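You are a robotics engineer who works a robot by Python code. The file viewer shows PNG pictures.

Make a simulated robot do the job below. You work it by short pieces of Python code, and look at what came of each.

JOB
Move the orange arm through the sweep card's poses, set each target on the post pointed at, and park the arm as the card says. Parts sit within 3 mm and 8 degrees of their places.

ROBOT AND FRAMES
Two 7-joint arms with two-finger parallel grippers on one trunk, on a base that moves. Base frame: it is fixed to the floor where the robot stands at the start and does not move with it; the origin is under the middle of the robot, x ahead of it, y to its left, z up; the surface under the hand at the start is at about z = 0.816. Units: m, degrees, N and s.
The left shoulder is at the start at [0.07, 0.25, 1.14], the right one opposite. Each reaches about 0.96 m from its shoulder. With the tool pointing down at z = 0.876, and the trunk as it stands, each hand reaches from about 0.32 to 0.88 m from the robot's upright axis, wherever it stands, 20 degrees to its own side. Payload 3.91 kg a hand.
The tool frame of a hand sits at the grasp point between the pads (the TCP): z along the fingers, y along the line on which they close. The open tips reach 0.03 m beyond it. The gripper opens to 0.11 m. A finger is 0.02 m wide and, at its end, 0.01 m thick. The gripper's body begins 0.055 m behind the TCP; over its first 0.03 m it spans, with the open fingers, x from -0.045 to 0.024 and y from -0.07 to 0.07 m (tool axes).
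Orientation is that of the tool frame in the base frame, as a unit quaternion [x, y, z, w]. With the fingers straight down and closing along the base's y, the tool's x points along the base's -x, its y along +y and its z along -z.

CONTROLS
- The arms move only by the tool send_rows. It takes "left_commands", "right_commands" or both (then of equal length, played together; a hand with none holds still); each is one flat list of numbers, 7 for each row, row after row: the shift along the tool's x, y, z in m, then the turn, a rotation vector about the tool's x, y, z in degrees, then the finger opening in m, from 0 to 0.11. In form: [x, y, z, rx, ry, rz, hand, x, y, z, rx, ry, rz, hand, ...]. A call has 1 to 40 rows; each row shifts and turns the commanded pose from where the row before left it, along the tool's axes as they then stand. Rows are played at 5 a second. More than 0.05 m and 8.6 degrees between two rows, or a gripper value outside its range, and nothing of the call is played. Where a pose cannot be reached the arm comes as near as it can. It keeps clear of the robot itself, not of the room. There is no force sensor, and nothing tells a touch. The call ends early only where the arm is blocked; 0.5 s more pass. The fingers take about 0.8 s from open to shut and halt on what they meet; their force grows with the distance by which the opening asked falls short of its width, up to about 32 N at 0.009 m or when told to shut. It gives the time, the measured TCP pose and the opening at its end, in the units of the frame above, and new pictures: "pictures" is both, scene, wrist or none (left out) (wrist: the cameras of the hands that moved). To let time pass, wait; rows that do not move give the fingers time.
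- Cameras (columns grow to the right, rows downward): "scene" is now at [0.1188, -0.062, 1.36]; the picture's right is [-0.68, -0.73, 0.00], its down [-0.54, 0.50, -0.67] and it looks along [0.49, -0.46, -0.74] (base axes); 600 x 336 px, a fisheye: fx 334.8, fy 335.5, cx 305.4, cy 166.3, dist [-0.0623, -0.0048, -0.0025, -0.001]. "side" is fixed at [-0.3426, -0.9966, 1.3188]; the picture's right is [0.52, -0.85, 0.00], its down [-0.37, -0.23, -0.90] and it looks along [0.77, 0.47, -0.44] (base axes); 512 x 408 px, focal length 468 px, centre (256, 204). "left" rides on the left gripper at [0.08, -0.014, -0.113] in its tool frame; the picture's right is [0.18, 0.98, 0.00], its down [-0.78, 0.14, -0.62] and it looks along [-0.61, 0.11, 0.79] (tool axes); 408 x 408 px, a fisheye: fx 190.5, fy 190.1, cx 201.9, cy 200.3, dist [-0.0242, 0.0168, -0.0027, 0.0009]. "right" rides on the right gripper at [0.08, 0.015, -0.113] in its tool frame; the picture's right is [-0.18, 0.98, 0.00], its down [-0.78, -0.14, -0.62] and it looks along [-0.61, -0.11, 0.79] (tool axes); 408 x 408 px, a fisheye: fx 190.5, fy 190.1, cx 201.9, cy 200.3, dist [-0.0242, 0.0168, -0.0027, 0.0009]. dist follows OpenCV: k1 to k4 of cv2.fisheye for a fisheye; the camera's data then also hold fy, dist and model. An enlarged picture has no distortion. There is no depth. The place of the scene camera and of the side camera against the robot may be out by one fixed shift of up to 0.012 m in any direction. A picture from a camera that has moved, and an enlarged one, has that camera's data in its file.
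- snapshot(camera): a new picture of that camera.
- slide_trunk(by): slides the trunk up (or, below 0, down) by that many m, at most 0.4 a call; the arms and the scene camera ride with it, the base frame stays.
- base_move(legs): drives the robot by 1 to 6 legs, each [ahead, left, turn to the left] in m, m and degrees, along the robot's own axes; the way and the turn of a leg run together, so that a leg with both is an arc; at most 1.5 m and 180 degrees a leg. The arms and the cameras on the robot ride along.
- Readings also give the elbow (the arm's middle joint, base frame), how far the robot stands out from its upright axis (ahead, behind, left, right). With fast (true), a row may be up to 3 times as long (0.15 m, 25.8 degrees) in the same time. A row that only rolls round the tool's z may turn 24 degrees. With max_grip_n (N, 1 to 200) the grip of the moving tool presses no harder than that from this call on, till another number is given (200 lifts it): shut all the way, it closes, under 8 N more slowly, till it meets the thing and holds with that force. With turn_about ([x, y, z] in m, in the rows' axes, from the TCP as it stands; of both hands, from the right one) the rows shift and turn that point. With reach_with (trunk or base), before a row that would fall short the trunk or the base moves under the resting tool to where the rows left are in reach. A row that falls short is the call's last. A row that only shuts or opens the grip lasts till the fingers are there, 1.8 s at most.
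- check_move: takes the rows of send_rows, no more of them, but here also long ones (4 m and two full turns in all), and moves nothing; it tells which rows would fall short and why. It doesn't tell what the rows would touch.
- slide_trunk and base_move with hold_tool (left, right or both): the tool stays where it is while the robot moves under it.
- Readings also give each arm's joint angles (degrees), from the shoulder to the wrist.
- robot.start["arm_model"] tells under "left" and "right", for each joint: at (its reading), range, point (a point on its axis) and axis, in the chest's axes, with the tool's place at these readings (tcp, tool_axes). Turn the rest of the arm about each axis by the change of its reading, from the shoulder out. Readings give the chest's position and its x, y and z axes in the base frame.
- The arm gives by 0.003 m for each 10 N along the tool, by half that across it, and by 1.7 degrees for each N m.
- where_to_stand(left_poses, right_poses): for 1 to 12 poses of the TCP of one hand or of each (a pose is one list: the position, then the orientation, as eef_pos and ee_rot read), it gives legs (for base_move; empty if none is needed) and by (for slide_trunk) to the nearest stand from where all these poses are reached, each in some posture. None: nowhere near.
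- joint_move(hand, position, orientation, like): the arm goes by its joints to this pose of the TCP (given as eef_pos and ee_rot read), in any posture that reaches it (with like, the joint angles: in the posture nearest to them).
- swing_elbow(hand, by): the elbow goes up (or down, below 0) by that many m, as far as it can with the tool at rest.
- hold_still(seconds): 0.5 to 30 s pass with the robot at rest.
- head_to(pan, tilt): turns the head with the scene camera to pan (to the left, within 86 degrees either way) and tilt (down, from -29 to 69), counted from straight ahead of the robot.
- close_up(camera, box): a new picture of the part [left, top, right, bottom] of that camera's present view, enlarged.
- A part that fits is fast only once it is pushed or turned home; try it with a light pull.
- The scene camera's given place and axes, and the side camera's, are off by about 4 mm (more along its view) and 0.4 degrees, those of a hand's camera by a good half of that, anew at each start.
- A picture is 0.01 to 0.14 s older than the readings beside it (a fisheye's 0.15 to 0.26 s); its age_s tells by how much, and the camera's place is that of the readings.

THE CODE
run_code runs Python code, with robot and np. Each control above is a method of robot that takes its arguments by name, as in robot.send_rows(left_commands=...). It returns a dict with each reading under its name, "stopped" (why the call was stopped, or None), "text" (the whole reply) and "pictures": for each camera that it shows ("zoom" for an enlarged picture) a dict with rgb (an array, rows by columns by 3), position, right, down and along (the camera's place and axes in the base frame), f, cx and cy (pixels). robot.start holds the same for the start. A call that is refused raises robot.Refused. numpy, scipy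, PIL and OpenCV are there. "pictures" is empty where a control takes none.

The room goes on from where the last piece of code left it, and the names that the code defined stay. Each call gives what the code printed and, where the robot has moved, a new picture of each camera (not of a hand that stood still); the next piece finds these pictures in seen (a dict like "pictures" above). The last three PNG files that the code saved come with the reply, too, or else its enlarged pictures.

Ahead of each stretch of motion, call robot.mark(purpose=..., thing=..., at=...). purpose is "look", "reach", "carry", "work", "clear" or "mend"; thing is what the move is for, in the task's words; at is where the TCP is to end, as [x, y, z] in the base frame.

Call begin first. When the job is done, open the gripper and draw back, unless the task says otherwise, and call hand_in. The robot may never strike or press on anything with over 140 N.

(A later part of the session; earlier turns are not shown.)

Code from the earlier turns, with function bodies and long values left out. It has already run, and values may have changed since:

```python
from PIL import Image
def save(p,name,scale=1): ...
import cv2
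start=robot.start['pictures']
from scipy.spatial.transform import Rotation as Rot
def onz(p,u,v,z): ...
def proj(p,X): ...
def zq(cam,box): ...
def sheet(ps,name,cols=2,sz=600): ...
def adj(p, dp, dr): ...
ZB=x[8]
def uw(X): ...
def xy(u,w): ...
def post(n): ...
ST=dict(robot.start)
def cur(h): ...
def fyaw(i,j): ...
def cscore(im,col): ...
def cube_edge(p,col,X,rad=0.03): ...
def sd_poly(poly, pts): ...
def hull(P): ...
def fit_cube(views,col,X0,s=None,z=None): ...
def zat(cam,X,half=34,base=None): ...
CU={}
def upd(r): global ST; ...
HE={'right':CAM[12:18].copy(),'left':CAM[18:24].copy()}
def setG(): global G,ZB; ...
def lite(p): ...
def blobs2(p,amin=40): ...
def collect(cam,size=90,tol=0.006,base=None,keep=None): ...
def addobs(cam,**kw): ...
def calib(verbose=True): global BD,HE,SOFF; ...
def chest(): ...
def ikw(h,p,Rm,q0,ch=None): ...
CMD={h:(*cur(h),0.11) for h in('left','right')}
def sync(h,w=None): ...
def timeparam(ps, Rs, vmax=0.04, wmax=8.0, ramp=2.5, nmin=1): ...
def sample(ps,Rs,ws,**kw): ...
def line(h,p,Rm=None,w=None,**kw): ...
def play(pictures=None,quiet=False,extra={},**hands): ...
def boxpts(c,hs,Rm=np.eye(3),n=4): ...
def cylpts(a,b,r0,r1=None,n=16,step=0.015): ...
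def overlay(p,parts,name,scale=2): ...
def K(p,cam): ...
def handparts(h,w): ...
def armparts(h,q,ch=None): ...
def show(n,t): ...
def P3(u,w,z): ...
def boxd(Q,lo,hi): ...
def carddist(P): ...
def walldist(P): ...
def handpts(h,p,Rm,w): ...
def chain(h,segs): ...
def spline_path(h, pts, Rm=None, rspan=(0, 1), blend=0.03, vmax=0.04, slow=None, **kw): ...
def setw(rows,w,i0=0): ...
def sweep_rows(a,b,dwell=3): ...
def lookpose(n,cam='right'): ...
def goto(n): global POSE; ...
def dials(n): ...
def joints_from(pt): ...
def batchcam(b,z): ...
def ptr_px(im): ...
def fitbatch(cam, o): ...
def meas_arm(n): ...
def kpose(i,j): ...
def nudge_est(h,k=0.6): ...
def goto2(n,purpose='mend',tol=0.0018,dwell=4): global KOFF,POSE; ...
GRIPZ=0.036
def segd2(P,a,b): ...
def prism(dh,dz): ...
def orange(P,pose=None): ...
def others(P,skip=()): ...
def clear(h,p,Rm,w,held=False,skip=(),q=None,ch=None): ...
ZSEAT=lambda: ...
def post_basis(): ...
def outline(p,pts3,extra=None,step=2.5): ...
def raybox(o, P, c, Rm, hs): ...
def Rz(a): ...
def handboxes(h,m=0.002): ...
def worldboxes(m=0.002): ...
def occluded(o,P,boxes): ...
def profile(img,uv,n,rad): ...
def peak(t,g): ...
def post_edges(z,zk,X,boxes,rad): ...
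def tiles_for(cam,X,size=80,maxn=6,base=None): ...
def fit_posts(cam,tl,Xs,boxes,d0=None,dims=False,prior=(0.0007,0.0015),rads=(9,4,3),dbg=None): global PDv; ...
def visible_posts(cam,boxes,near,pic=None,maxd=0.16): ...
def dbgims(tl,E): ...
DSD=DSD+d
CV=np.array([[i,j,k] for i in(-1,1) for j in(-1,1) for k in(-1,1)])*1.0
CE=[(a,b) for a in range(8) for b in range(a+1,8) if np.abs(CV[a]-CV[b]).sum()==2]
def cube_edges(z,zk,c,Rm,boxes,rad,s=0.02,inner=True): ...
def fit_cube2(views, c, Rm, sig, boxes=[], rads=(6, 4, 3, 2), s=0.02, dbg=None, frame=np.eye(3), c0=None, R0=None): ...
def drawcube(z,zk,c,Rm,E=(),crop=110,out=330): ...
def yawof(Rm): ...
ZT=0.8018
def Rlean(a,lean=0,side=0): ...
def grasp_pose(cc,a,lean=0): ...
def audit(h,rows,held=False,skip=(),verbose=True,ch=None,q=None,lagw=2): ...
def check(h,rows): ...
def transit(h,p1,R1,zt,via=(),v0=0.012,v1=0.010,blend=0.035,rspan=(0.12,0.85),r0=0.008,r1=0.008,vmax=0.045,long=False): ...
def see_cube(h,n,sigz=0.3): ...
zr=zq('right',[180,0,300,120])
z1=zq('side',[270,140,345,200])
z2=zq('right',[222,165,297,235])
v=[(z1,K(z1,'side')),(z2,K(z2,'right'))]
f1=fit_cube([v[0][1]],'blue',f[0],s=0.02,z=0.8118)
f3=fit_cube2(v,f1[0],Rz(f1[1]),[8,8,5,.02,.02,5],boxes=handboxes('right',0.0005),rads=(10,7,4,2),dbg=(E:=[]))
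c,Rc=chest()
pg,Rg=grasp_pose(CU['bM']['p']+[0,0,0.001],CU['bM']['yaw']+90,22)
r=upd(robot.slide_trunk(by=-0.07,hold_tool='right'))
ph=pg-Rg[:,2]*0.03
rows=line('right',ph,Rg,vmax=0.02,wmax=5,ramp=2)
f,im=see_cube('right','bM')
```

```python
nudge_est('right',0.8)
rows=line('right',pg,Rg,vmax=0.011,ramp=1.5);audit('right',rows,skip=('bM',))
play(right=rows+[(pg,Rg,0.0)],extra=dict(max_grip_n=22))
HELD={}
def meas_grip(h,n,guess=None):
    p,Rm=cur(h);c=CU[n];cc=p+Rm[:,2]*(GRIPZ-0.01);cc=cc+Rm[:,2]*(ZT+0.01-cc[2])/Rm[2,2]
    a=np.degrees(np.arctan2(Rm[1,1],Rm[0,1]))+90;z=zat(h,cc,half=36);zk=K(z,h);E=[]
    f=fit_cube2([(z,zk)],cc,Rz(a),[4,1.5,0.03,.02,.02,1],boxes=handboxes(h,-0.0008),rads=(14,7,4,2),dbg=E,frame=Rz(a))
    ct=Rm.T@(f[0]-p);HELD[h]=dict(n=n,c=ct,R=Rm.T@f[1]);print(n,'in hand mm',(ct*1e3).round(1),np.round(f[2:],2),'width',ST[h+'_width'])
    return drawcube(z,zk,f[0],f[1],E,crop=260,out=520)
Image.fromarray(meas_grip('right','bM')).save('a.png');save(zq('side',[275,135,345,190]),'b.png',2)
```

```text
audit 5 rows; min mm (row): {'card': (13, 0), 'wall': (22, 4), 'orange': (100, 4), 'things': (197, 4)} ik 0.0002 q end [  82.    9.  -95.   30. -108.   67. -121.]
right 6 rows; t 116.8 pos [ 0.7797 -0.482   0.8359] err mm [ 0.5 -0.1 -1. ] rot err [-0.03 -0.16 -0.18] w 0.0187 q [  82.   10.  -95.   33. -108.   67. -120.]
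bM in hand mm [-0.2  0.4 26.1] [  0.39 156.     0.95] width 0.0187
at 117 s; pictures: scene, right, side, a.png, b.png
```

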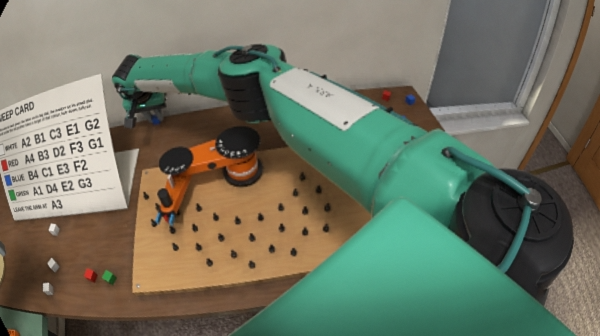

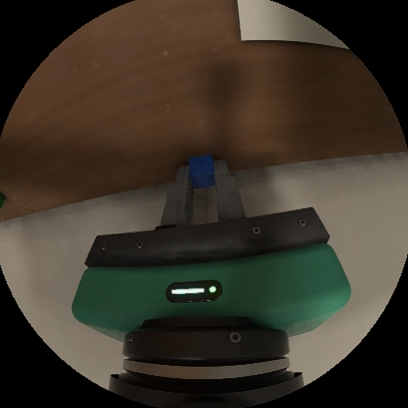

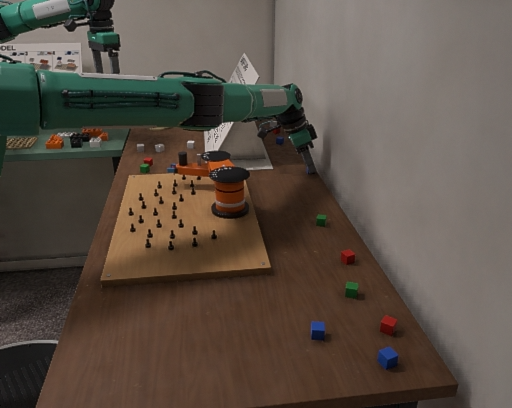

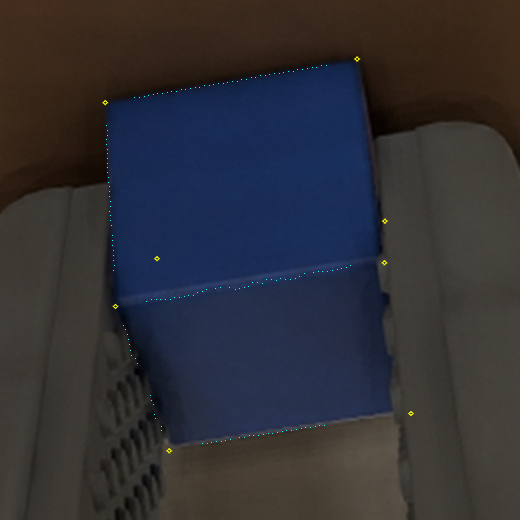

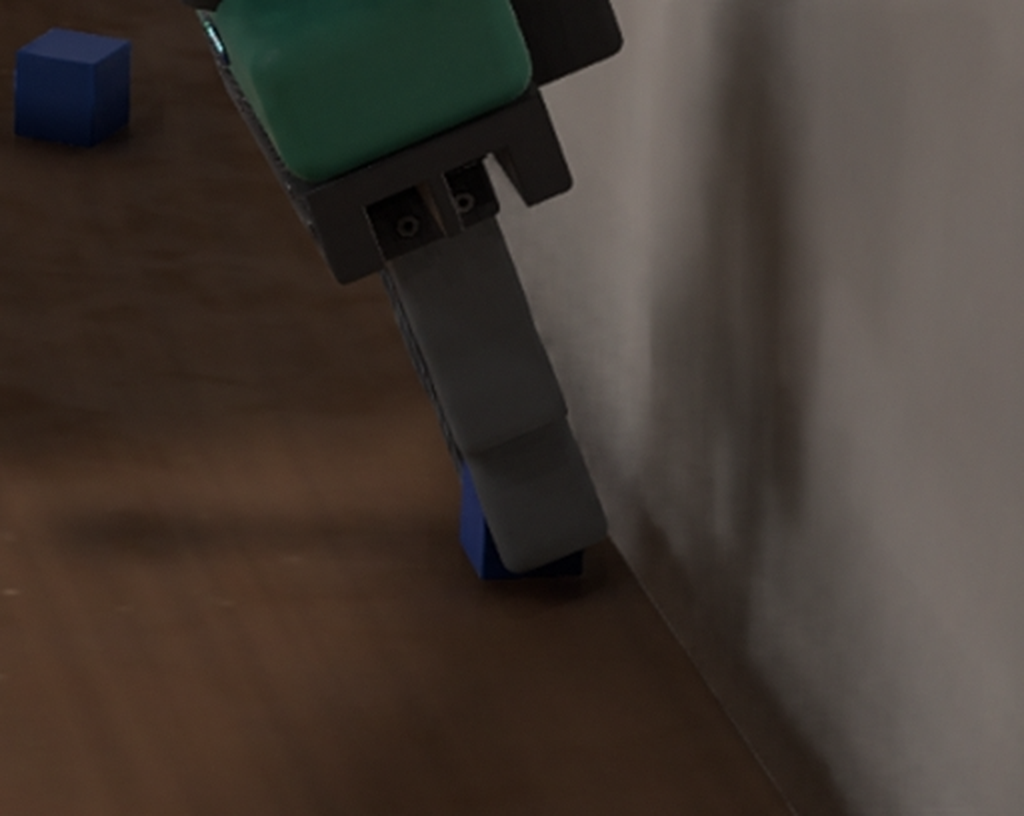

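```python
def seat_pose(h,n,a,dz=0):
    # tool pose that holds the cube upright over post n, tool heading a
    H=HELD[h];up=H['R'][:,2];x=np.array([1.,0,0]);x=x-(x@up)*up;x/=np.linalg.norm(x)
    Rm=Rz(a)@np.c_[x,np.cross(up,x),up].T
    return np.r_[post(n),ZB+0.0152+dz]-Rm@H['c'],Rm
def options(h,n,angs,seed):
    o=[]
    for a in angs:
        p,Rm=seat_pose(h,n,a);q,e,el=ikw(h,p,Rm,seed);cl=clear(h,p,Rm,0.028,skip=(n,HELD[h]['n']),q=q)
        o.append((a,int(min(min(cl.values()),0.04)*1e3),int(q[3]),int(q[6]),round(float(e),3)))
    print(n,o)
for n in('B4','C1','E3','F2'): options('right',n,range(90,200,15),[80,45,-90,120,-100,85,-90])
```

```text
B4 [(90, -5, 118, -26, 0.0), (105, 3, 122, -39, 0.0), (120, 11, 125, -52, 0.0), (135, 15, 128, -67, 0.0), (150, 16, 130, -82, 0.0), (165, 19, 131, -99, 0.0), (180, 18, 131, -117, 0.0), (195, 18, 129, -136, 0.0)]
C1 [(90, 2, 111, -18, 0.0), (105, 7, 115, -31, 0.0), (120, 12, 118, -44, 0.0), (135, 10, 122, -57, 0.0), (150, 5, 124, -72, 0.0), (165, 3, 126, -87, 0.0), (180, -1, 127, -104, 0.0), (195, -4, 126, -122, 0.0)]
E3 [(90, 14, 139, -21, 0.0), (105, 16, 142, -35, 0.0), (120, 15, 143, -50, 0.015), (135, 14, 143, -66, 0.034), (150, 15, 143, -83, 0.045), (165, 18, 143, -101, 0.047), (180, 18, 143, -120, 0.038), (195, 18, 143, -141, 0.019)]
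F2 [(90, 12, 143, -21, 0.016), (105, 10, 143, -36, 0.041), (120, 12, 143, -51, 0.064), (135, 12, 143, -68, 0.083), (150, 10, 143, -86, 0.094), (165, 11, 143, -105, 0.093), (180, 15, 143, -125, 0.08), (195, 19, 143, -146, 0.057)]
at 117 s; pictures: none, as the robot has not moved
```

```python
def safe(h,rows,held=False,skip=(),need=dict(card=10,wall=8,orange=3,things=4),**kw):
    m,e=audit(h,rows,held,skip,**kw)
    assert e<0.002 and all(m[k][0]>=v for k,v in need.items()),'too tight'
    return rows
def held_pose(h):
    p,Rm=cur(h);H=HELD[h];return p+Rm@H['c'],Rm@H['R']
def measure(h,n,free=(1.5,1.0,0.15,.02,1.0,0.5),maxn=4,name=None):
    cc,Rc_=held_pose(h);bx=handboxes(h)+worldboxes()+[(cc,Rc_,np.full(3,0.0115))]
    vis,pic=visible_posts(h,bx,cc);Xs=np.array([np.r_[post(k),ZB] for k in vis])
    zc=zat(h,cc+[0,0,-0.009],half=40,base=pic);E=[]
    tl=([(zc,[vis.index(n)])] if n in vis else [])
    rest=[i for i,k in enumerate(vis) if k!=n]
    tl+=[(z,[rest[i] for i in ins]) for z,ins in tiles_for(h,Xs[rest]+[0,0,0.008],base=pic,maxn=maxn)]
    d,np_,e_=fit_posts(h,tl,Xs,bx,dbg=E)
    hh=HE[h]+d;zk=adj(zc,hh[:3],hh[3:]);z0=K(zc,h)
    M0=np.c_[z0['right'],z0['down'],z0['along']];M1=np.c_[zk['right'],zk['down'],zk['along']];dR=M1@M0.T
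    mv=lambda X:zk['position']+dR@(X-z0['position'])
    c0,R0=mv(cc),dR@Rc_;a=np.degrees(np.arctan2(cur(h)[1][1,1],cur(h)[1][0,1]))+90;Ec=[]
    f=fit_cube2([(zc,zk)],c0,R0,free,boxes=[(mv(b[0]),dR@b[1],b[2]) for b in handboxes(h,-0.0008)],rads=(9,5,3,2),dbg=Ec,frame=Rz(a))
    bot=f[0]-f[1][:,2]*0.01;err=bot-np.r_[post(n),ZB+0.0052];tilt=np.degrees(f[1][:2,2])
    print(n,'posts',np_,round(e_,2),'cam d',(d*1e3).round(1),'| cube',np.round(f[2:],2),'slip',(Rz(a).T@(f[0]-c0)*1e3).round(1),'| bottom-seat mm',(err*1e3).round(2),'tilt',tilt.round(1))
    im=zc['rgb'].copy()
    for e in E:
        if e[0] is zc:
            for u,v in e[4]: im[int(round(v)),int(round(u))]=(0,255,255)
    for u,v in Ec[0][2][2]: im[int(round(v)),int(round(u))]=(255,255,0)
    cv2.putText(im,n,(5,25),0,0.8,(255,255,255),2)
    return dict(err=err,c=f[0],R=f[1],im=im,np=np_,d=d,fit=f[2:],slip=Rz(a).T@(f[0]-c0),tiles=dbgims(tl,E),tcp=mv(cur(h)[0]))
HOV=0.0165
ph,Rh=seat_pose('right','B4',150,HOV)
robot.mark(purpose='carry',thing='blue target to post B4',at=[float(v) for v in seat_pose('right','B4',150)[0]])
p0=CMD['right'][0]
rows=spline_path('right',[p0+[0,0,0.018],np.r_[xy(0.235,0.82),0.91],np.r_[xy(0.19,0.72),0.972],np.r_[ph[:2],0.972],ph],Rh,rspan=(0.25,0.8),blend=[0.015,0.04,0.04,0.03],vmax=0.04,slow=[(p0,0.005,0.01),(ph,0.005,0.01)],ramp=1.5)
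safe('right',rows,True,('bM','B4'));check('right',rows)
play(right=rows)
M=measure('right','B4');sheet([M['im']]+M['tiles'][1:],'a.png',3)
sheet([zat('scene',np.r_[post('B4'),0.835],half=50),zat('side',np.r_[post('B4'),0.835],half=34)],'b.png')
```

```text
audit 19 rows; min mm (row): {'card': (18, 2), 'wall': (20, 0), 'orange': (28, 11), 'things': (23, 18)} ik 0.0002 q end [  86.   46. -103.  131. -124.   83.  -80.]
every row is in reach
right 19 rows; t 121.7 pos [ 0.4205 -0.3087  0.8712] err mm [ 1.1  2.6 -2.4] rot err [ 0.04 -0.18  0.  ] w 0.0187 q [  86.   45. -102.  131. -125.   84.  -80.]
B4 posts 11 0.19 cam d [-0.7  0.9 -0.1 -1.   0.6 -0.2] | cube [  0.22 116.     0.99] slip [ 1.7 -0.5 -0. ] | bottom-seat mm [ 0.06  2.95 15.03] tilt [-0.8  0.3]
at 122 s; pictures: scene, right, side, a.png, b.png
```

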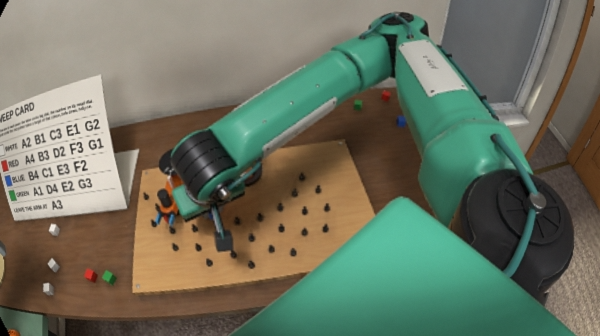

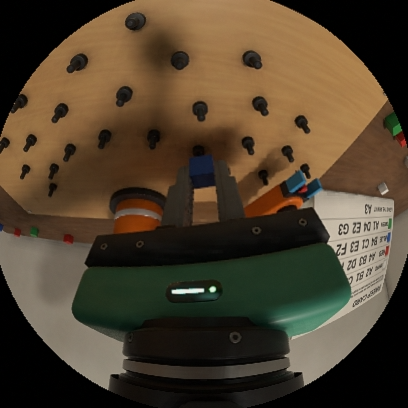

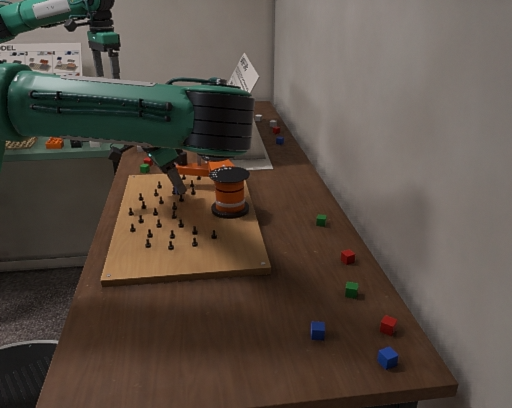

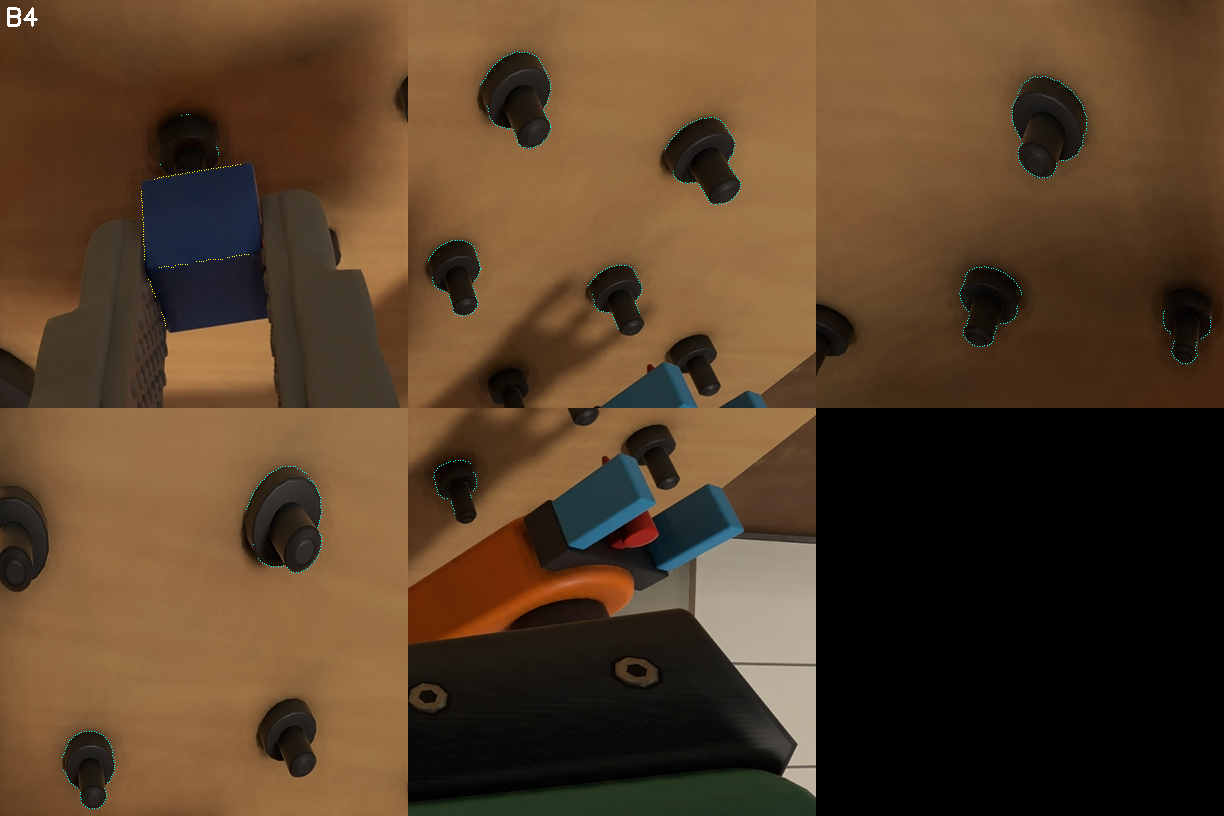

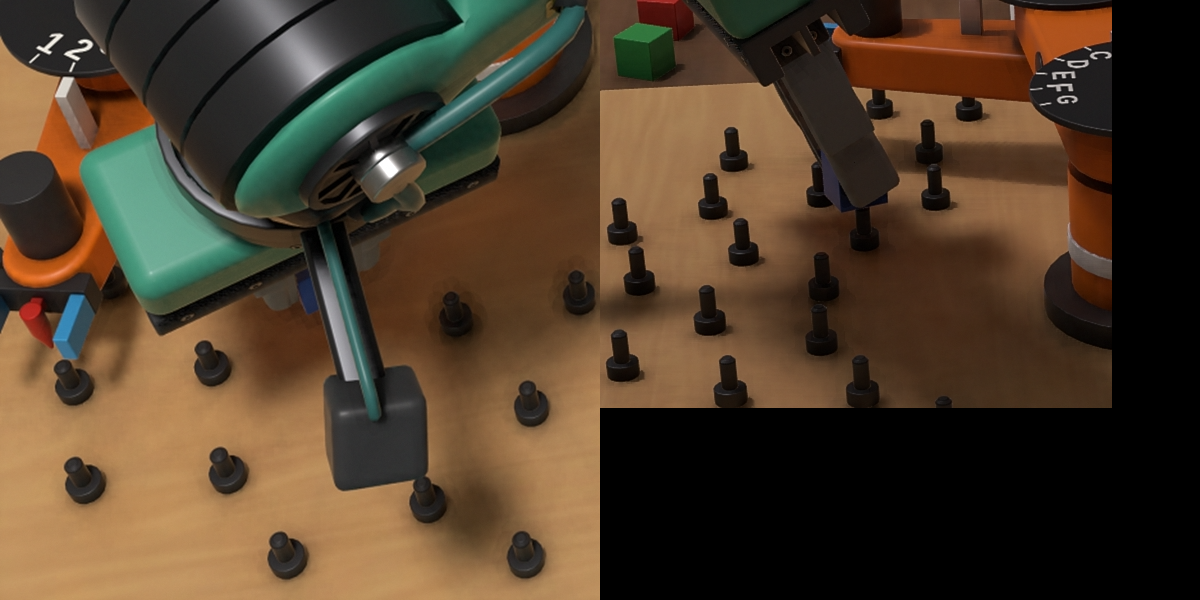

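```python
h='right';cc,Rc_=held_pose(h);zc=zat(h,cc,half=36);hh=HE[h]+M['d'];zk=adj(zc,hh[:3],hh[3:])
zs=zat('side',cc,half=34);zsk=K(zs,'side');a=150
for sig in ([3,1.5,0.03,.02,.02,1],[3,1.5,0.03,.02,15,1],[3,1.5,3,.02,15,1]):
    E=[];f=fit_cube2([(zc,zk)],M['c'],M['R'],sig,boxes=handboxes(h,-0.0008),rads=(14,9,5,3,2),dbg=E,frame=Rz(a))
    print(sig,((f[0]-np.r_[post('B4'),ZB+0.0152])*1e3).round(2),np.degrees(f[1][:2,2]).round(1),np.round(f[2:],2))
sheet([drawcube(zc,zk,f[0],f[1],E,crop=260,out=520),drawcube(zs,zsk,f[0],f[1],crop=130,out=520)],'a.png')
```

```text
[3, 1.5, 0.03, 0.02, 0.02, 1] [ 0.02  3.   15.02] [-0.8  0.3] [  0.3  111.     0.98]
[3, 1.5, 0.03, 0.02, 15, 1] [ 0.02  2.98 15.03] [-1.1  0.5] [  0.32 117.     0.98]
[3, 1.5, 3, 0.02, 15, 1] [ 1.75  1.34 12.82] [-0.  -0.1] [  0.13 125.     1.  ]
at 122 s; pictures: a.png
```

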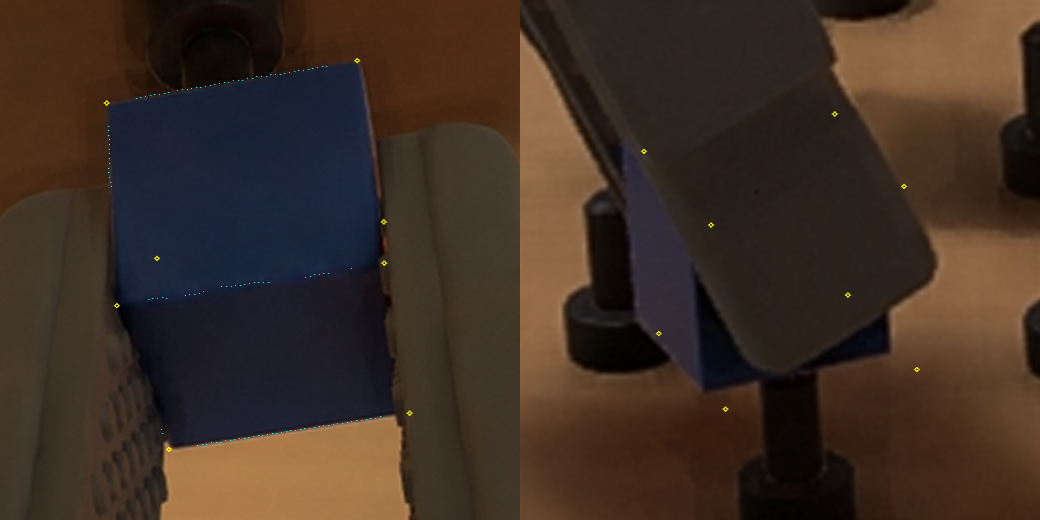

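```python
def zq(cam,box):
    r=robot.close_up(camera=cam,box=[int(b) for b in box]);upd(r);return r['pictures']['zoom']
def snap(cam):
    r=robot.snapshot(camera=cam);upd(r);return r['pictures'][cam]
RB=0.00065
def cube_edges(z,zk,c,Rm,boxes,rad,s=0.02,inner=True):
    if 'lab' not in z: z['lab']=cv2.GaussianBlur(z['rgb'].astype(np.float32),(0,0),0.9)
    o=(zk['position']-c)@Rm;Ls=[];Ns=[];Sil=[];cuv=proj(zk,c)[0]
    for a,b in CE:
        m=(CV[a]+CV[b])/2;fs=[np.eye(3)[k]*m[k] for k in range(3) if m[k]!=0]
        v=[(o-f*s/2)@f/np.linalg.norm(o) for f in fs];vis=[x>0 for x in v]
        if not any(vis): continue
        sil=not all(vis)
        if not sil and (not inner or min(v)<0.2): continue
        if sil and max(v)<0.04: continue
        A,B_=proj(zk,c+(np.array([CV[a],CV[b]])*s/2)@Rm.T);n=np.array([(B_-A)[1],-(B_-A)[0]]);L=np.linalg.norm(n)
        if L<8: continue
        n/=L
        if n@((A+B_)/2-cuv)<0: n=-n
        n3=np.cross(CV[b]-CV[a],o-m*s/2) if sil else m.copy();n3/=np.linalg.norm(n3);n3*=np.sign(n3@m)
        t=np.linspace(0.12,0.88,max(4,int(L/3)));Ls.append(CV[a]+t[:,None]*(CV[b]-CV[a])+(n3-m)*RB/(s/2));Ns.append(np.tile(n,(len(t),1)));Sil+=[sil]*len(t)
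    Lp=np.concatenate(Ls);n=np.concatenate(Ns);Sil=np.array(Sil);P=c+(Lp*s/2)@Rm.T;uv=proj(zk,P);H,Wd=z['lab'].shape[:2]
    keep=~occluded(zk['position'],P,boxes)&(uv>rad+2).all(1)&(uv[:,0]<Wd-rad-3)&(uv[:,1]<H-rad-3)
    if keep.sum()<6: return None
    Lp,n,uv,Sil=Lp[keep],n[keep],uv[keep],Sil[keep];t,pr=profile(z['lab'],uv,n,rad);g=np.linalg.norm(pr[:,4:]-pr[:,:-4],axis=2);off,sg,ok=peak(t[2:-2],g);ok&=sg>7
    if ok.sum()<6: return None
    return Lp[ok],n[ok],uv[ok]+n[ok]*off[ok,None],Sil[ok]
print(ST['right_eef_pos'],ST['time_s']);snap('right');print(ST['right_eef_pos'],ST['time_s'],(cur('right')[0]-CMD['right'][0])*1e3)
M=measure('right','B4');M2=measure('right','B4',free=(3,1.5,3,.02,.02,1))
vs=['B4','C4','D4','C3','D3','D2','A4','A3','E4','E3'];Xs=np.array([np.r_[post(n),ZB] for n in vs]);zs=zat('side',np.r_[post('B4'),0.825],half=34)
bx=handboxes('right');d,n_,e_=fit_posts('side',[(zs,list(range(len(vs))))],Xs,bx+[(M['c'],M['R'],np.full(3,0.012))],rads=(4,3,2),prior=(0.001,0.001));print(d,n_,e_)
zsk=adj(zs,(DSD+d)[:3],(DSD+d)[3:]);zc=zat('right',M['c'],half=36);hh=HE['right']+M['d'];zk=adj(zc,hh[:3],hh[3:]);E=[]
f=fit_cube2([(zc,zk),(zs,zsk)],M['c'],M['R'],[3,3,3,.02,3,1],boxes=handboxes('right',0.0003),rads=(5,3,2),dbg=E,frame=Rz(150))
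print(((f[0]-np.r_[post('B4'),ZB+0.0152])*1e3).round(2),np.degrees(f[1][:2,2]).round(1),np.round(f[2:],2))
sheet([drawcube(zc,zk,f[0],f[1],E,crop=260,out=520),drawcube(zs,zsk,f[0],f[1],E,crop=130,out=520)],'a.png')
```

```text
[0.4205, -0.3087, 0.8712] 121.7
[0.4205, -0.3087, 0.8712] 121.7 [ 1.1047  2.5958 -2.4103]
B4 posts 10 0.19 cam d [-0.7  1.  -0.1 -1.   0.6 -0.2] | cube [  0.24 156.     0.99] slip [ 2.  -0.4 -0.1] | bottom-seat mm [-0.48  3.17 14.95] tilt [ 0.3 -0.3]
B4 posts 10 0.19 cam d [-0.7  0.9 -0.1 -1.   0.6 -0.2] | cube [  0.19 148.     0.99] slip [ 1.5 -0.3 -0.6] | bottom-seat mm [ 0.03  2.75 14.5 ] tilt [-0.2 -0. ]
[-0.     -0.     -0.     -0.0001  0.      0.    ] 10 0.1771274767498256
[-0.12  2.87 14.7 ] [-0.  -0.1] [  0.13 162.     0.99]
at 122 s; pictures: a.png
```

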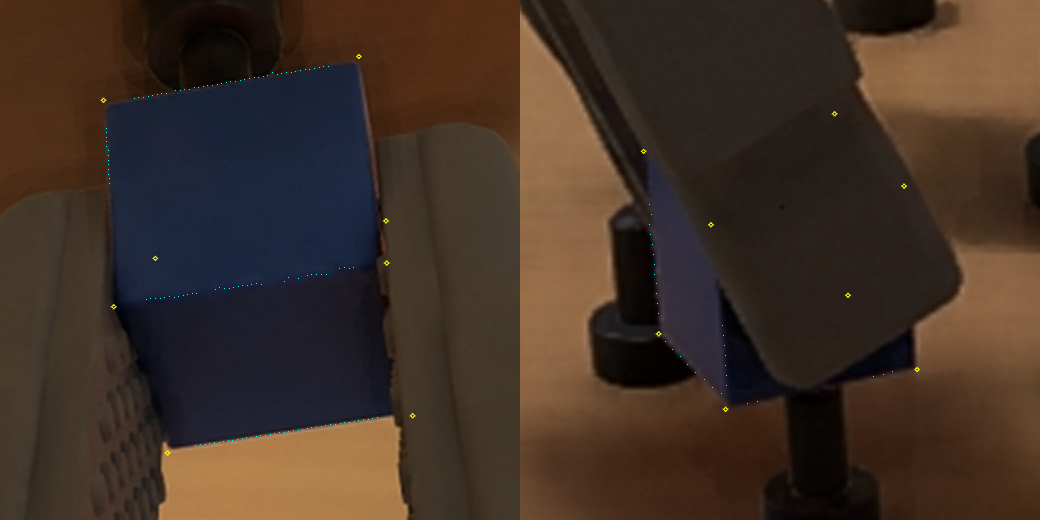

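```python
def keep_grip(h,M):
    p,Rm=cur(h);H=HELD[h];H['c']=H['c']+Rm.T@(Rz(np.degrees(np.arctan2(Rm[1,1],Rm[0,1]))+90)@M['slip'])
keep_grip('right',M2)
def shift(h,d,n=2):
    p,Rm,w=CMD[h];return [(p+np.array(d)*min(1,(k+1)/max(n-1,1)),Rm,w) for k in range(n)]
FREE=(2,1.2,0.7,.02,0.5,0.5)
play(right=shift('right',[0.0001,-0.00285,0],2))
M=measure('right','B4',free=FREE);Image.fromarray(M['im']).resize((816,816)).save('a.png')
```

```text
right 2 rows; t 122.3 pos [ 0.42   -0.3105  0.8712] err mm [ 0.5  3.6 -2.4] rot err [ 0.04 -0.18  0.  ] w 0.0187 q [  86.   46. -102.  131. -125.   83.  -80.]
B4 posts 10 0.2 cam d [-0.2 -0.4  1.1 -0.5  0.8  0.2] | cube [  0.27 153.     0.97] slip [0.2 0.6 1.9] | bottom-seat mm [-0.38  0.91 14.64] tilt [ 0.  -0.2]
at 122 s; pictures: scene, side, a.png
```

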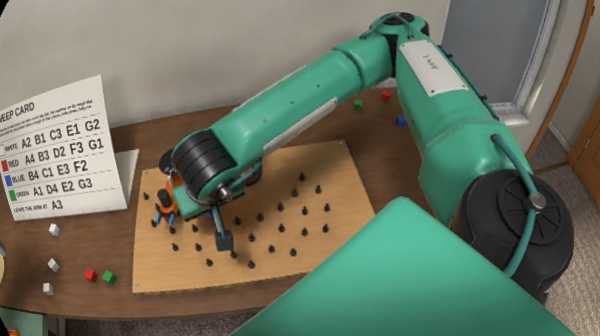

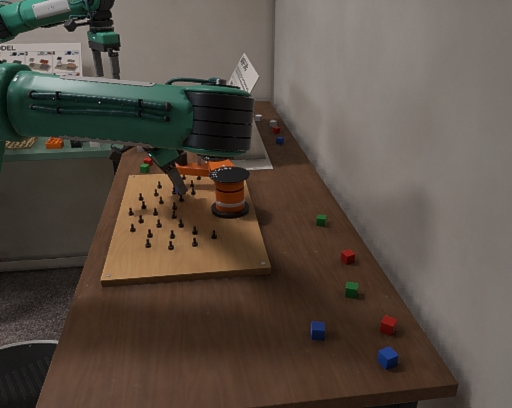

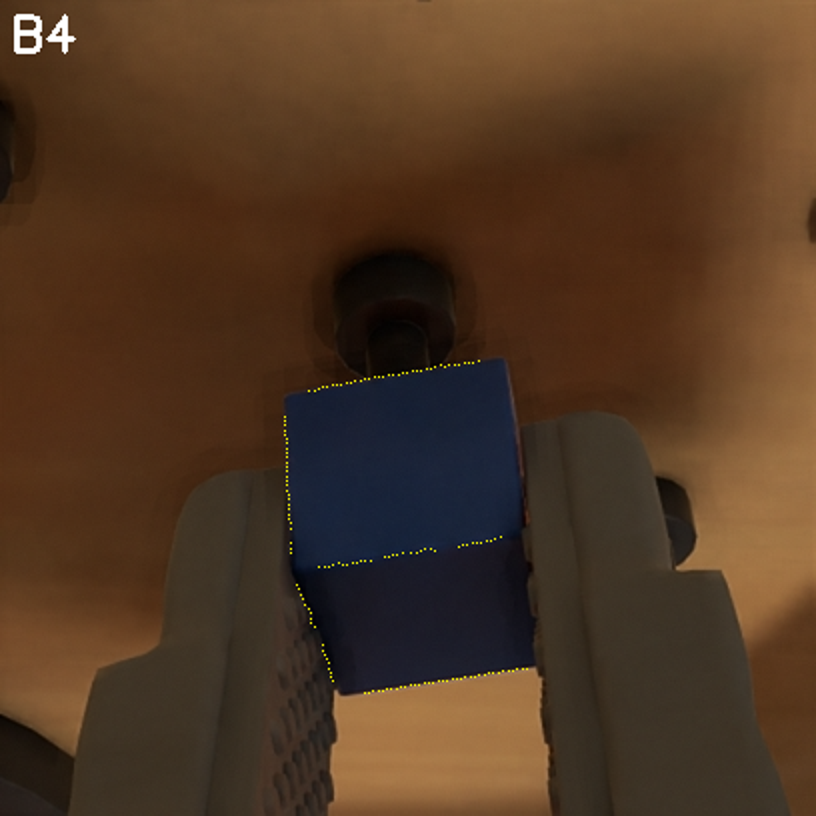

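```python
def mount(h):
    s=1 if h=='right' else -1;p=start[h];Rm=Rot.from_quat(robot.start[h+'_ee_rot']).as_matrix()
    Mx=np.c_[p['right'],p['down'],p['along']];U_,_,Vt=np.linalg.svd(Rm.T@Mx);return np.array([0.08,0.015 if s>0 else -0.014,-0.113]),U_@Vt
MOUNT={h:mount(h) for h in('left','right')}
def toolpose(h,z):
    Mx=np.c_[z['right'],z['down'],z['along']];U_,_,Vt=np.linalg.svd(Mx);Rm=U_@Vt@MOUNT[h][1].T;return np.array(z['position'])-Rm@MOUNT[h][0],Rm
def handboxes(h,m=0.002,pose=None):
    p,Rm=pose or cur(h);w=ST[h+'_width'];B=[]
    for s in(1,-1):
        B+=[(p+Rm@[0,s*(w/2+0.005),0.016],Rm,np.array([0.01,0.005,0.014])+m),(p+Rm@[0,s*(w/2+0.0075),-0.027],Rm,np.array([0.011,0.0075,0.028])+m)]
    return B+[(p+Rm@[0,0,-0.08],Rm,np.array([0.02,0.068,0.025])+m)]
def measure(h,n,free=None,maxn=4,store=True,quiet=False):
    free=free or FREE;pic=snap(h);p,Rm=toolpose(h,pic);H=HELD[h];cc,Rc_=p+Rm@H['c'],Rm@H['R']
    bx=handboxes(h,0.0025,(p,Rm))+worldboxes()+[(cc,Rc_,np.full(3,0.0115))]
    vis,pic=visible_posts(h,bx,cc,pic,maxd=0.19);Xs=np.array([np.r_[post(k),ZB] for k in vis])
    zc=zat(h,cc+[0,0,-0.009],half=40,base=pic);E=[]
    tl=([(zc,[vis.index(n)])] if n in vis else []);rest=[i for i,k in enumerate(vis) if k!=n]
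    if rest: tl+=[(z,[rest[i] for i in ins]) for z,ins in tiles_for(h,Xs[rest]+[0,0,0.008],base=pic,maxn=maxn)]
    d,np_,e_=fit_posts(h,tl,Xs,bx,dbg=E,prior=(0.001,0.0012)) if tl else (np.zeros(6),0,9)
    hh=HE[h]+d;zk=adj(zc,hh[:3],hh[3:]);z0=K(zc,h)
    M0=np.c_[z0['right'],z0['down'],z0['along']];M1=np.c_[zk['right'],zk['down'],zk['along']];dR=M1@M0.T
    p,Rm=toolpose(h,zc);p,Rm=zk['position']+dR@(p-z0['position']),dR@Rm;c0,R0=p+Rm@H['c'],Rm@H['R']
    a=np.degrees(np.arctan2(Rm[1,1],Rm[0,1]))+90;Ec=[]
    f=fit_cube2([(zc,zk)],c0,R0,free,boxes=handboxes(h,-0.0008,(p,Rm)),rads=(9,5,3,2),dbg=Ec,frame=Rz(a))
    bot=f[0]-f[1][:,2]*0.01;err=bot-np.r_[post(n),ZB+0.0052];tilt=np.degrees(f[1][:2,2]);slip=Rz(a).T@(f[0]-c0)
    if not quiet: print(n,'posts',np_,round(e_,2),'cam d',(d*1e3).round(1),'| cube',np.round(f[2:],2),'slip',(slip*1e3).round(1),'| bottom-seat mm',(err*1e3).round(2),'tilt',tilt.round(1))
    if store: H['c']=Rm.T@(f[0]-p);H['R']=Rm.T@f[1]
    im=zc['rgb'].copy()
    for e in E:
        if e[0] is zc:
            for u,v in e[4]: im[int(round(v)),int(round(u))]=(0,255,255)
    for u,v in Ec[0][2][2]: im[int(round(v)),int(round(u))]=(255,255,0)
    cv2.putText(im,n,(5,25),0,0.8,(255,255,255),2)
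    return dict(err=err,c=f[0],R=f[1],im=im,np=np_,d=d,fit=f[2:],slip=slip,tiles=dbgims(tl,E),tcp=p,Rt=Rm)
measure('right','B4',free=(3,2,3,.02,.5,.5));M=measure('right','B4')
def insert_rows(h,err,over=0.0015):
    p,Rm,w=CMD[h];p1=p-np.r_[err[:2],0];D=err[2]+over;gap=max(err[2]-0.0123,0)
    zs=[gap*0.4,gap+0.0005,gap+0.0025];zs+=list(np.linspace(zs[-1],D,4)[1:])
    return [(p1-[0,0,z],Rm,w) for z in zs]+[(p1-[0,0,D],Rm,w)]
play(right=insert_rows('right',M['err']))
M=measure('right','B4',store=False);sheet([M['im'],zat('side',np.r_[post('B4'),0.83],half=30)],'a.png')
```

```text
B4 posts 11 0.21 cam d [-0.2 -0.4  1.1 -0.4  0.7  0.2] | cube [  0.14 150.     1.  ] slip [ 1.4 -0.1  1.2] | bottom-seat mm [-0.68  1.2  14.99] tilt [ 0.  -0.3]
B4 posts 10 0.21 cam d [-0.2 -0.4  1.1 -0.5  0.5 -0.1] | cube [  0.16 154.     1.  ] slip [ 0.1 -0.   0.1] | bottom-seat mm [-0.77  1.27 15.04] tilt [ 0.2 -0.3]
right 7 rows; t 123.8 pos [ 0.4201 -0.312   0.8581] err mm [-0.2  3.4  1. ] rot err [ 0.07 -0.07 -0.  ] w 0.0187 q [  84.   46. -103.  130. -127.   82.  -80.]
B4 posts 9 0.24 cam d [-0.6  1.4  1.3  0.9  1.  -0. ] | cube [  0.17 150.     0.99] slip [ 0. -0.  0.] | bottom-seat mm [-0.03 -0.26  1.37] tilt [ 0.2 -0.4]
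at 124 s; pictures: scene, right, side, a.png
```

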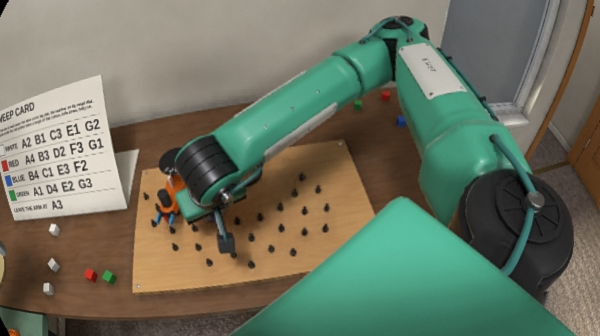

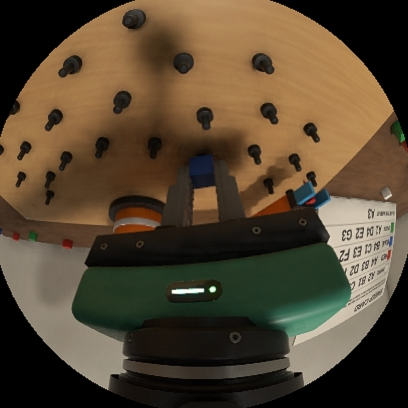

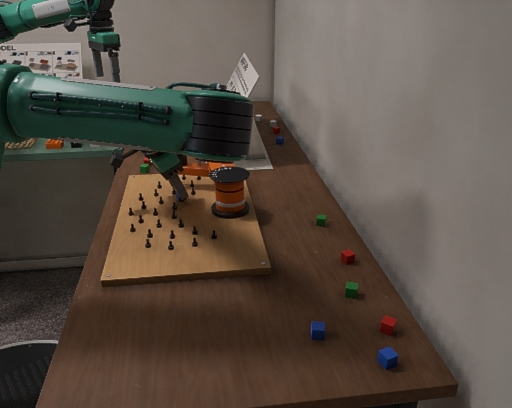

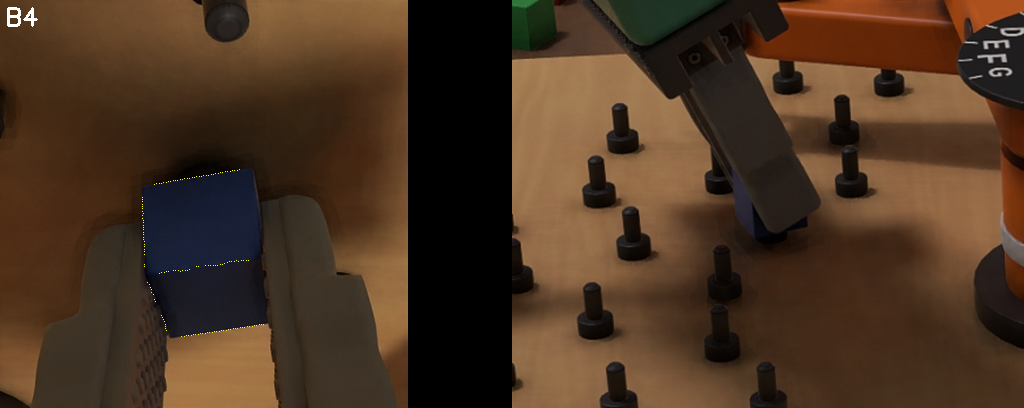

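```python
robot.mark(purpose='work',thing='blue target, pressed home on post B4',at=[float(v) for v in cur('right')[0]-[0,0,0.0014]])
play(right=shift('right',[0,0,-0.003],3))
M=measure('right','B4',store=False);sheet([M['im'],zat('side',np.r_[post('B4'),0.83],half=30)],'a.png')
```

```text
right 3 rows; t 124.5 pos [ 0.42   -0.3119  0.8581] err mm [-0.3  3.5  4. ] rot err [-0.06 -0.18 -0.16] w 0.0187 q [  84.   46. -103.  130. -127.   82.  -80.]
B4 posts 10 0.24 cam d [-0.8  1.   0.7  0.4 -0.1  0.6] | cube [  0.16 148.     0.97] slip [ 0.1 -0.   0.1] | bottom-seat mm [-0.06 -0.21  0.84] tilt [ 0.4 -0.4]
at 125 s; pictures: scene, side, a.png
```

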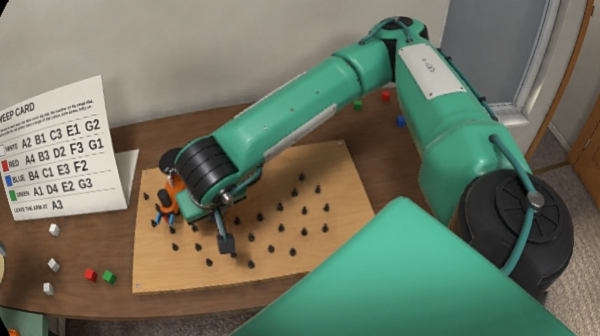

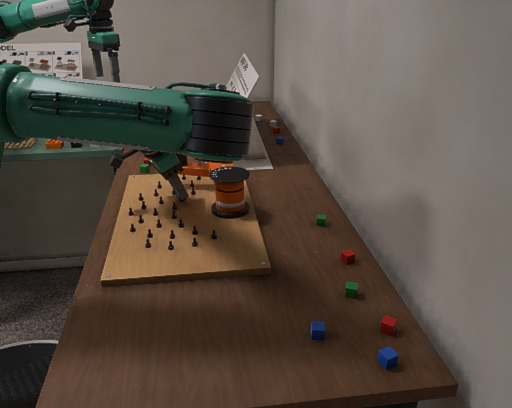

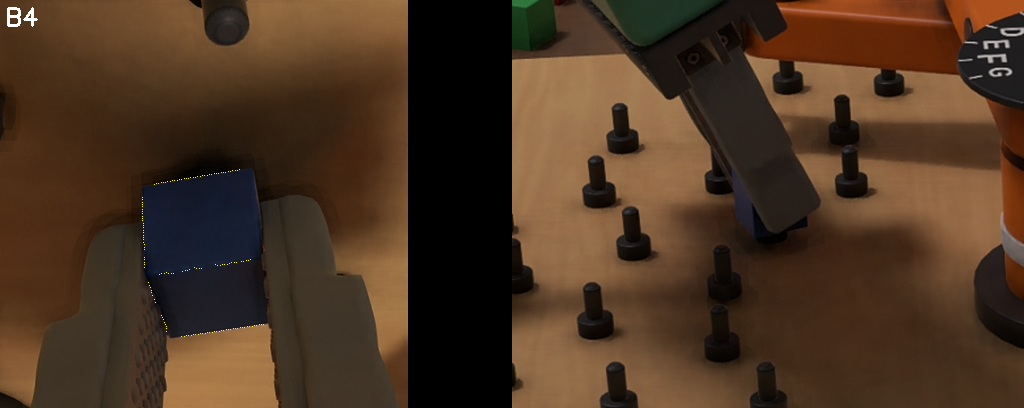

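```python
play(right=shift('right',[0,0,0.005],2),quiet=True)
play(right=shift('right',[0,0,0.005],3),extra=dict(max_grip_n=4))
M=measure('right','B4',store=False,free=(2,1.2,4,.02,0.5,0.5));sheet([M['im'],zat('side',np.r_[post('B4'),0.83],half=30)],'a.png')
```

```text
right 3 rows; t 125.8 pos [ 0.4199 -0.3116  0.8617] err mm [-0.4  3.8 -2.4] rot err [-0.09  0.2  -0.06] w 0.0195 q [  85.   46. -103.  131. -126.   83.  -80.]
B4 posts 10 0.23 cam d [-1.1  0.   2.4  0.9 -0.6 -0.2] | cube [  0.12 145.     1.  ] slip [ 0.2 -0.   0. ] | bottom-seat mm [ 0.06 -0.12  4.26] tilt [ 0.6 -0.2]
at 126 s; pictures: scene, right, side, a.png
```

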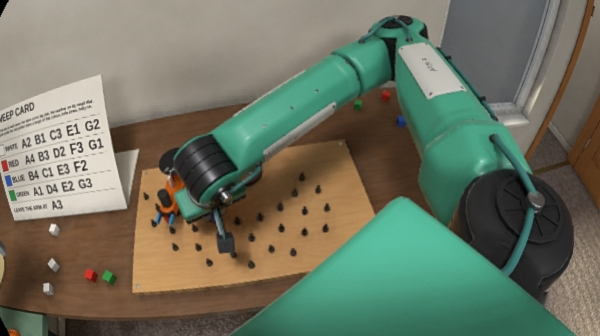

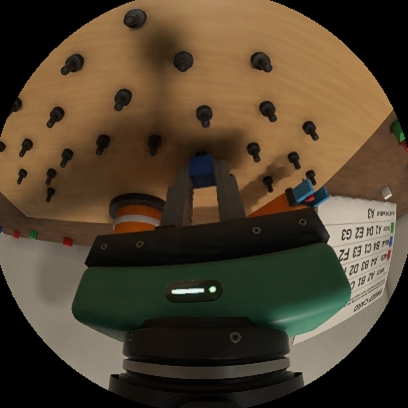

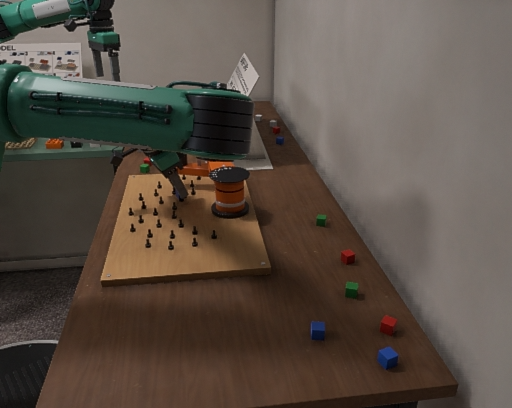

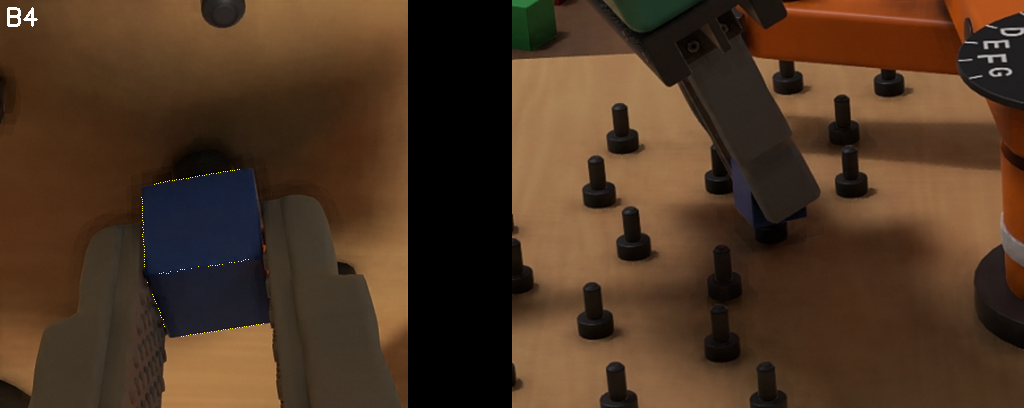

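```python
play(right=shift('right',[0,0,0.0105],3),extra=dict(max_grip_n=200),quiet=True)
M=measure('right','B4')
play(right=insert_rows('right',M['err']-[0,0,0.0008],over=0.011))
M=measure('right','B4',store=False)
play(right=shift('right',[0,0,0.010],2),quiet=True)
play(right=shift('right',[0,0,0.004],3),extra=dict(max_grip_n=4))
M=measure('right','B4',store=False,free=(2,1.2,4,.02,0.5,0.5));sheet([M['im'],zat('side',np.r_[post('B4'),0.83],half=30)],'a.png')
```

```text
B4 posts 11 0.21 cam d [-0.5 -2.   1.5  0.9  0.3  0.4] | cube [  0.17 153.     1.  ] slip [ 0.1 -0.1 -0. ] | bottom-seat mm [ 1.21 -0.93 13.62] tilt [ 0.2 -0.3]
right 7 rows; t 128.2 pos [ 0.4205 -0.3122  0.8587] err mm [1.4 2.3 8. ] rot err [-0.55 -0.63 -0.08] w 0.0187 q [  84.   46. -103.  130. -128.   83.  -80.]
B4 posts 10 0.26 cam d [ 0.7 -0.3 -0.2  0.2  0.5  4.5] | cube [  0.16 141.     1.  ] slip [ 0.   0.1 -0.1] | bottom-seat mm [ 0.05 -0.26  0.58] tilt [-0.1 -0.1]
right 3 rows; t 129.7 pos [ 0.4209 -0.3115  0.8625] err mm [ 1.8  3.  -2.2] rot err [ 0.12  0.03 -0.12] w 0.0197 q [  84.   46. -103.  131. -126.   83.  -80.]
B4 posts 9 0.23 cam d [ 0.3 -0.3  1.5  0.5  0.5  1.1] | cube [  0.14 155.     1.  ] slip [0. 0. 0.] | bottom-seat mm [-0.04 -0.39  5.05] tilt [ 0.3 -0.3]
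at 130 s; pictures: scene, side, a.png
```

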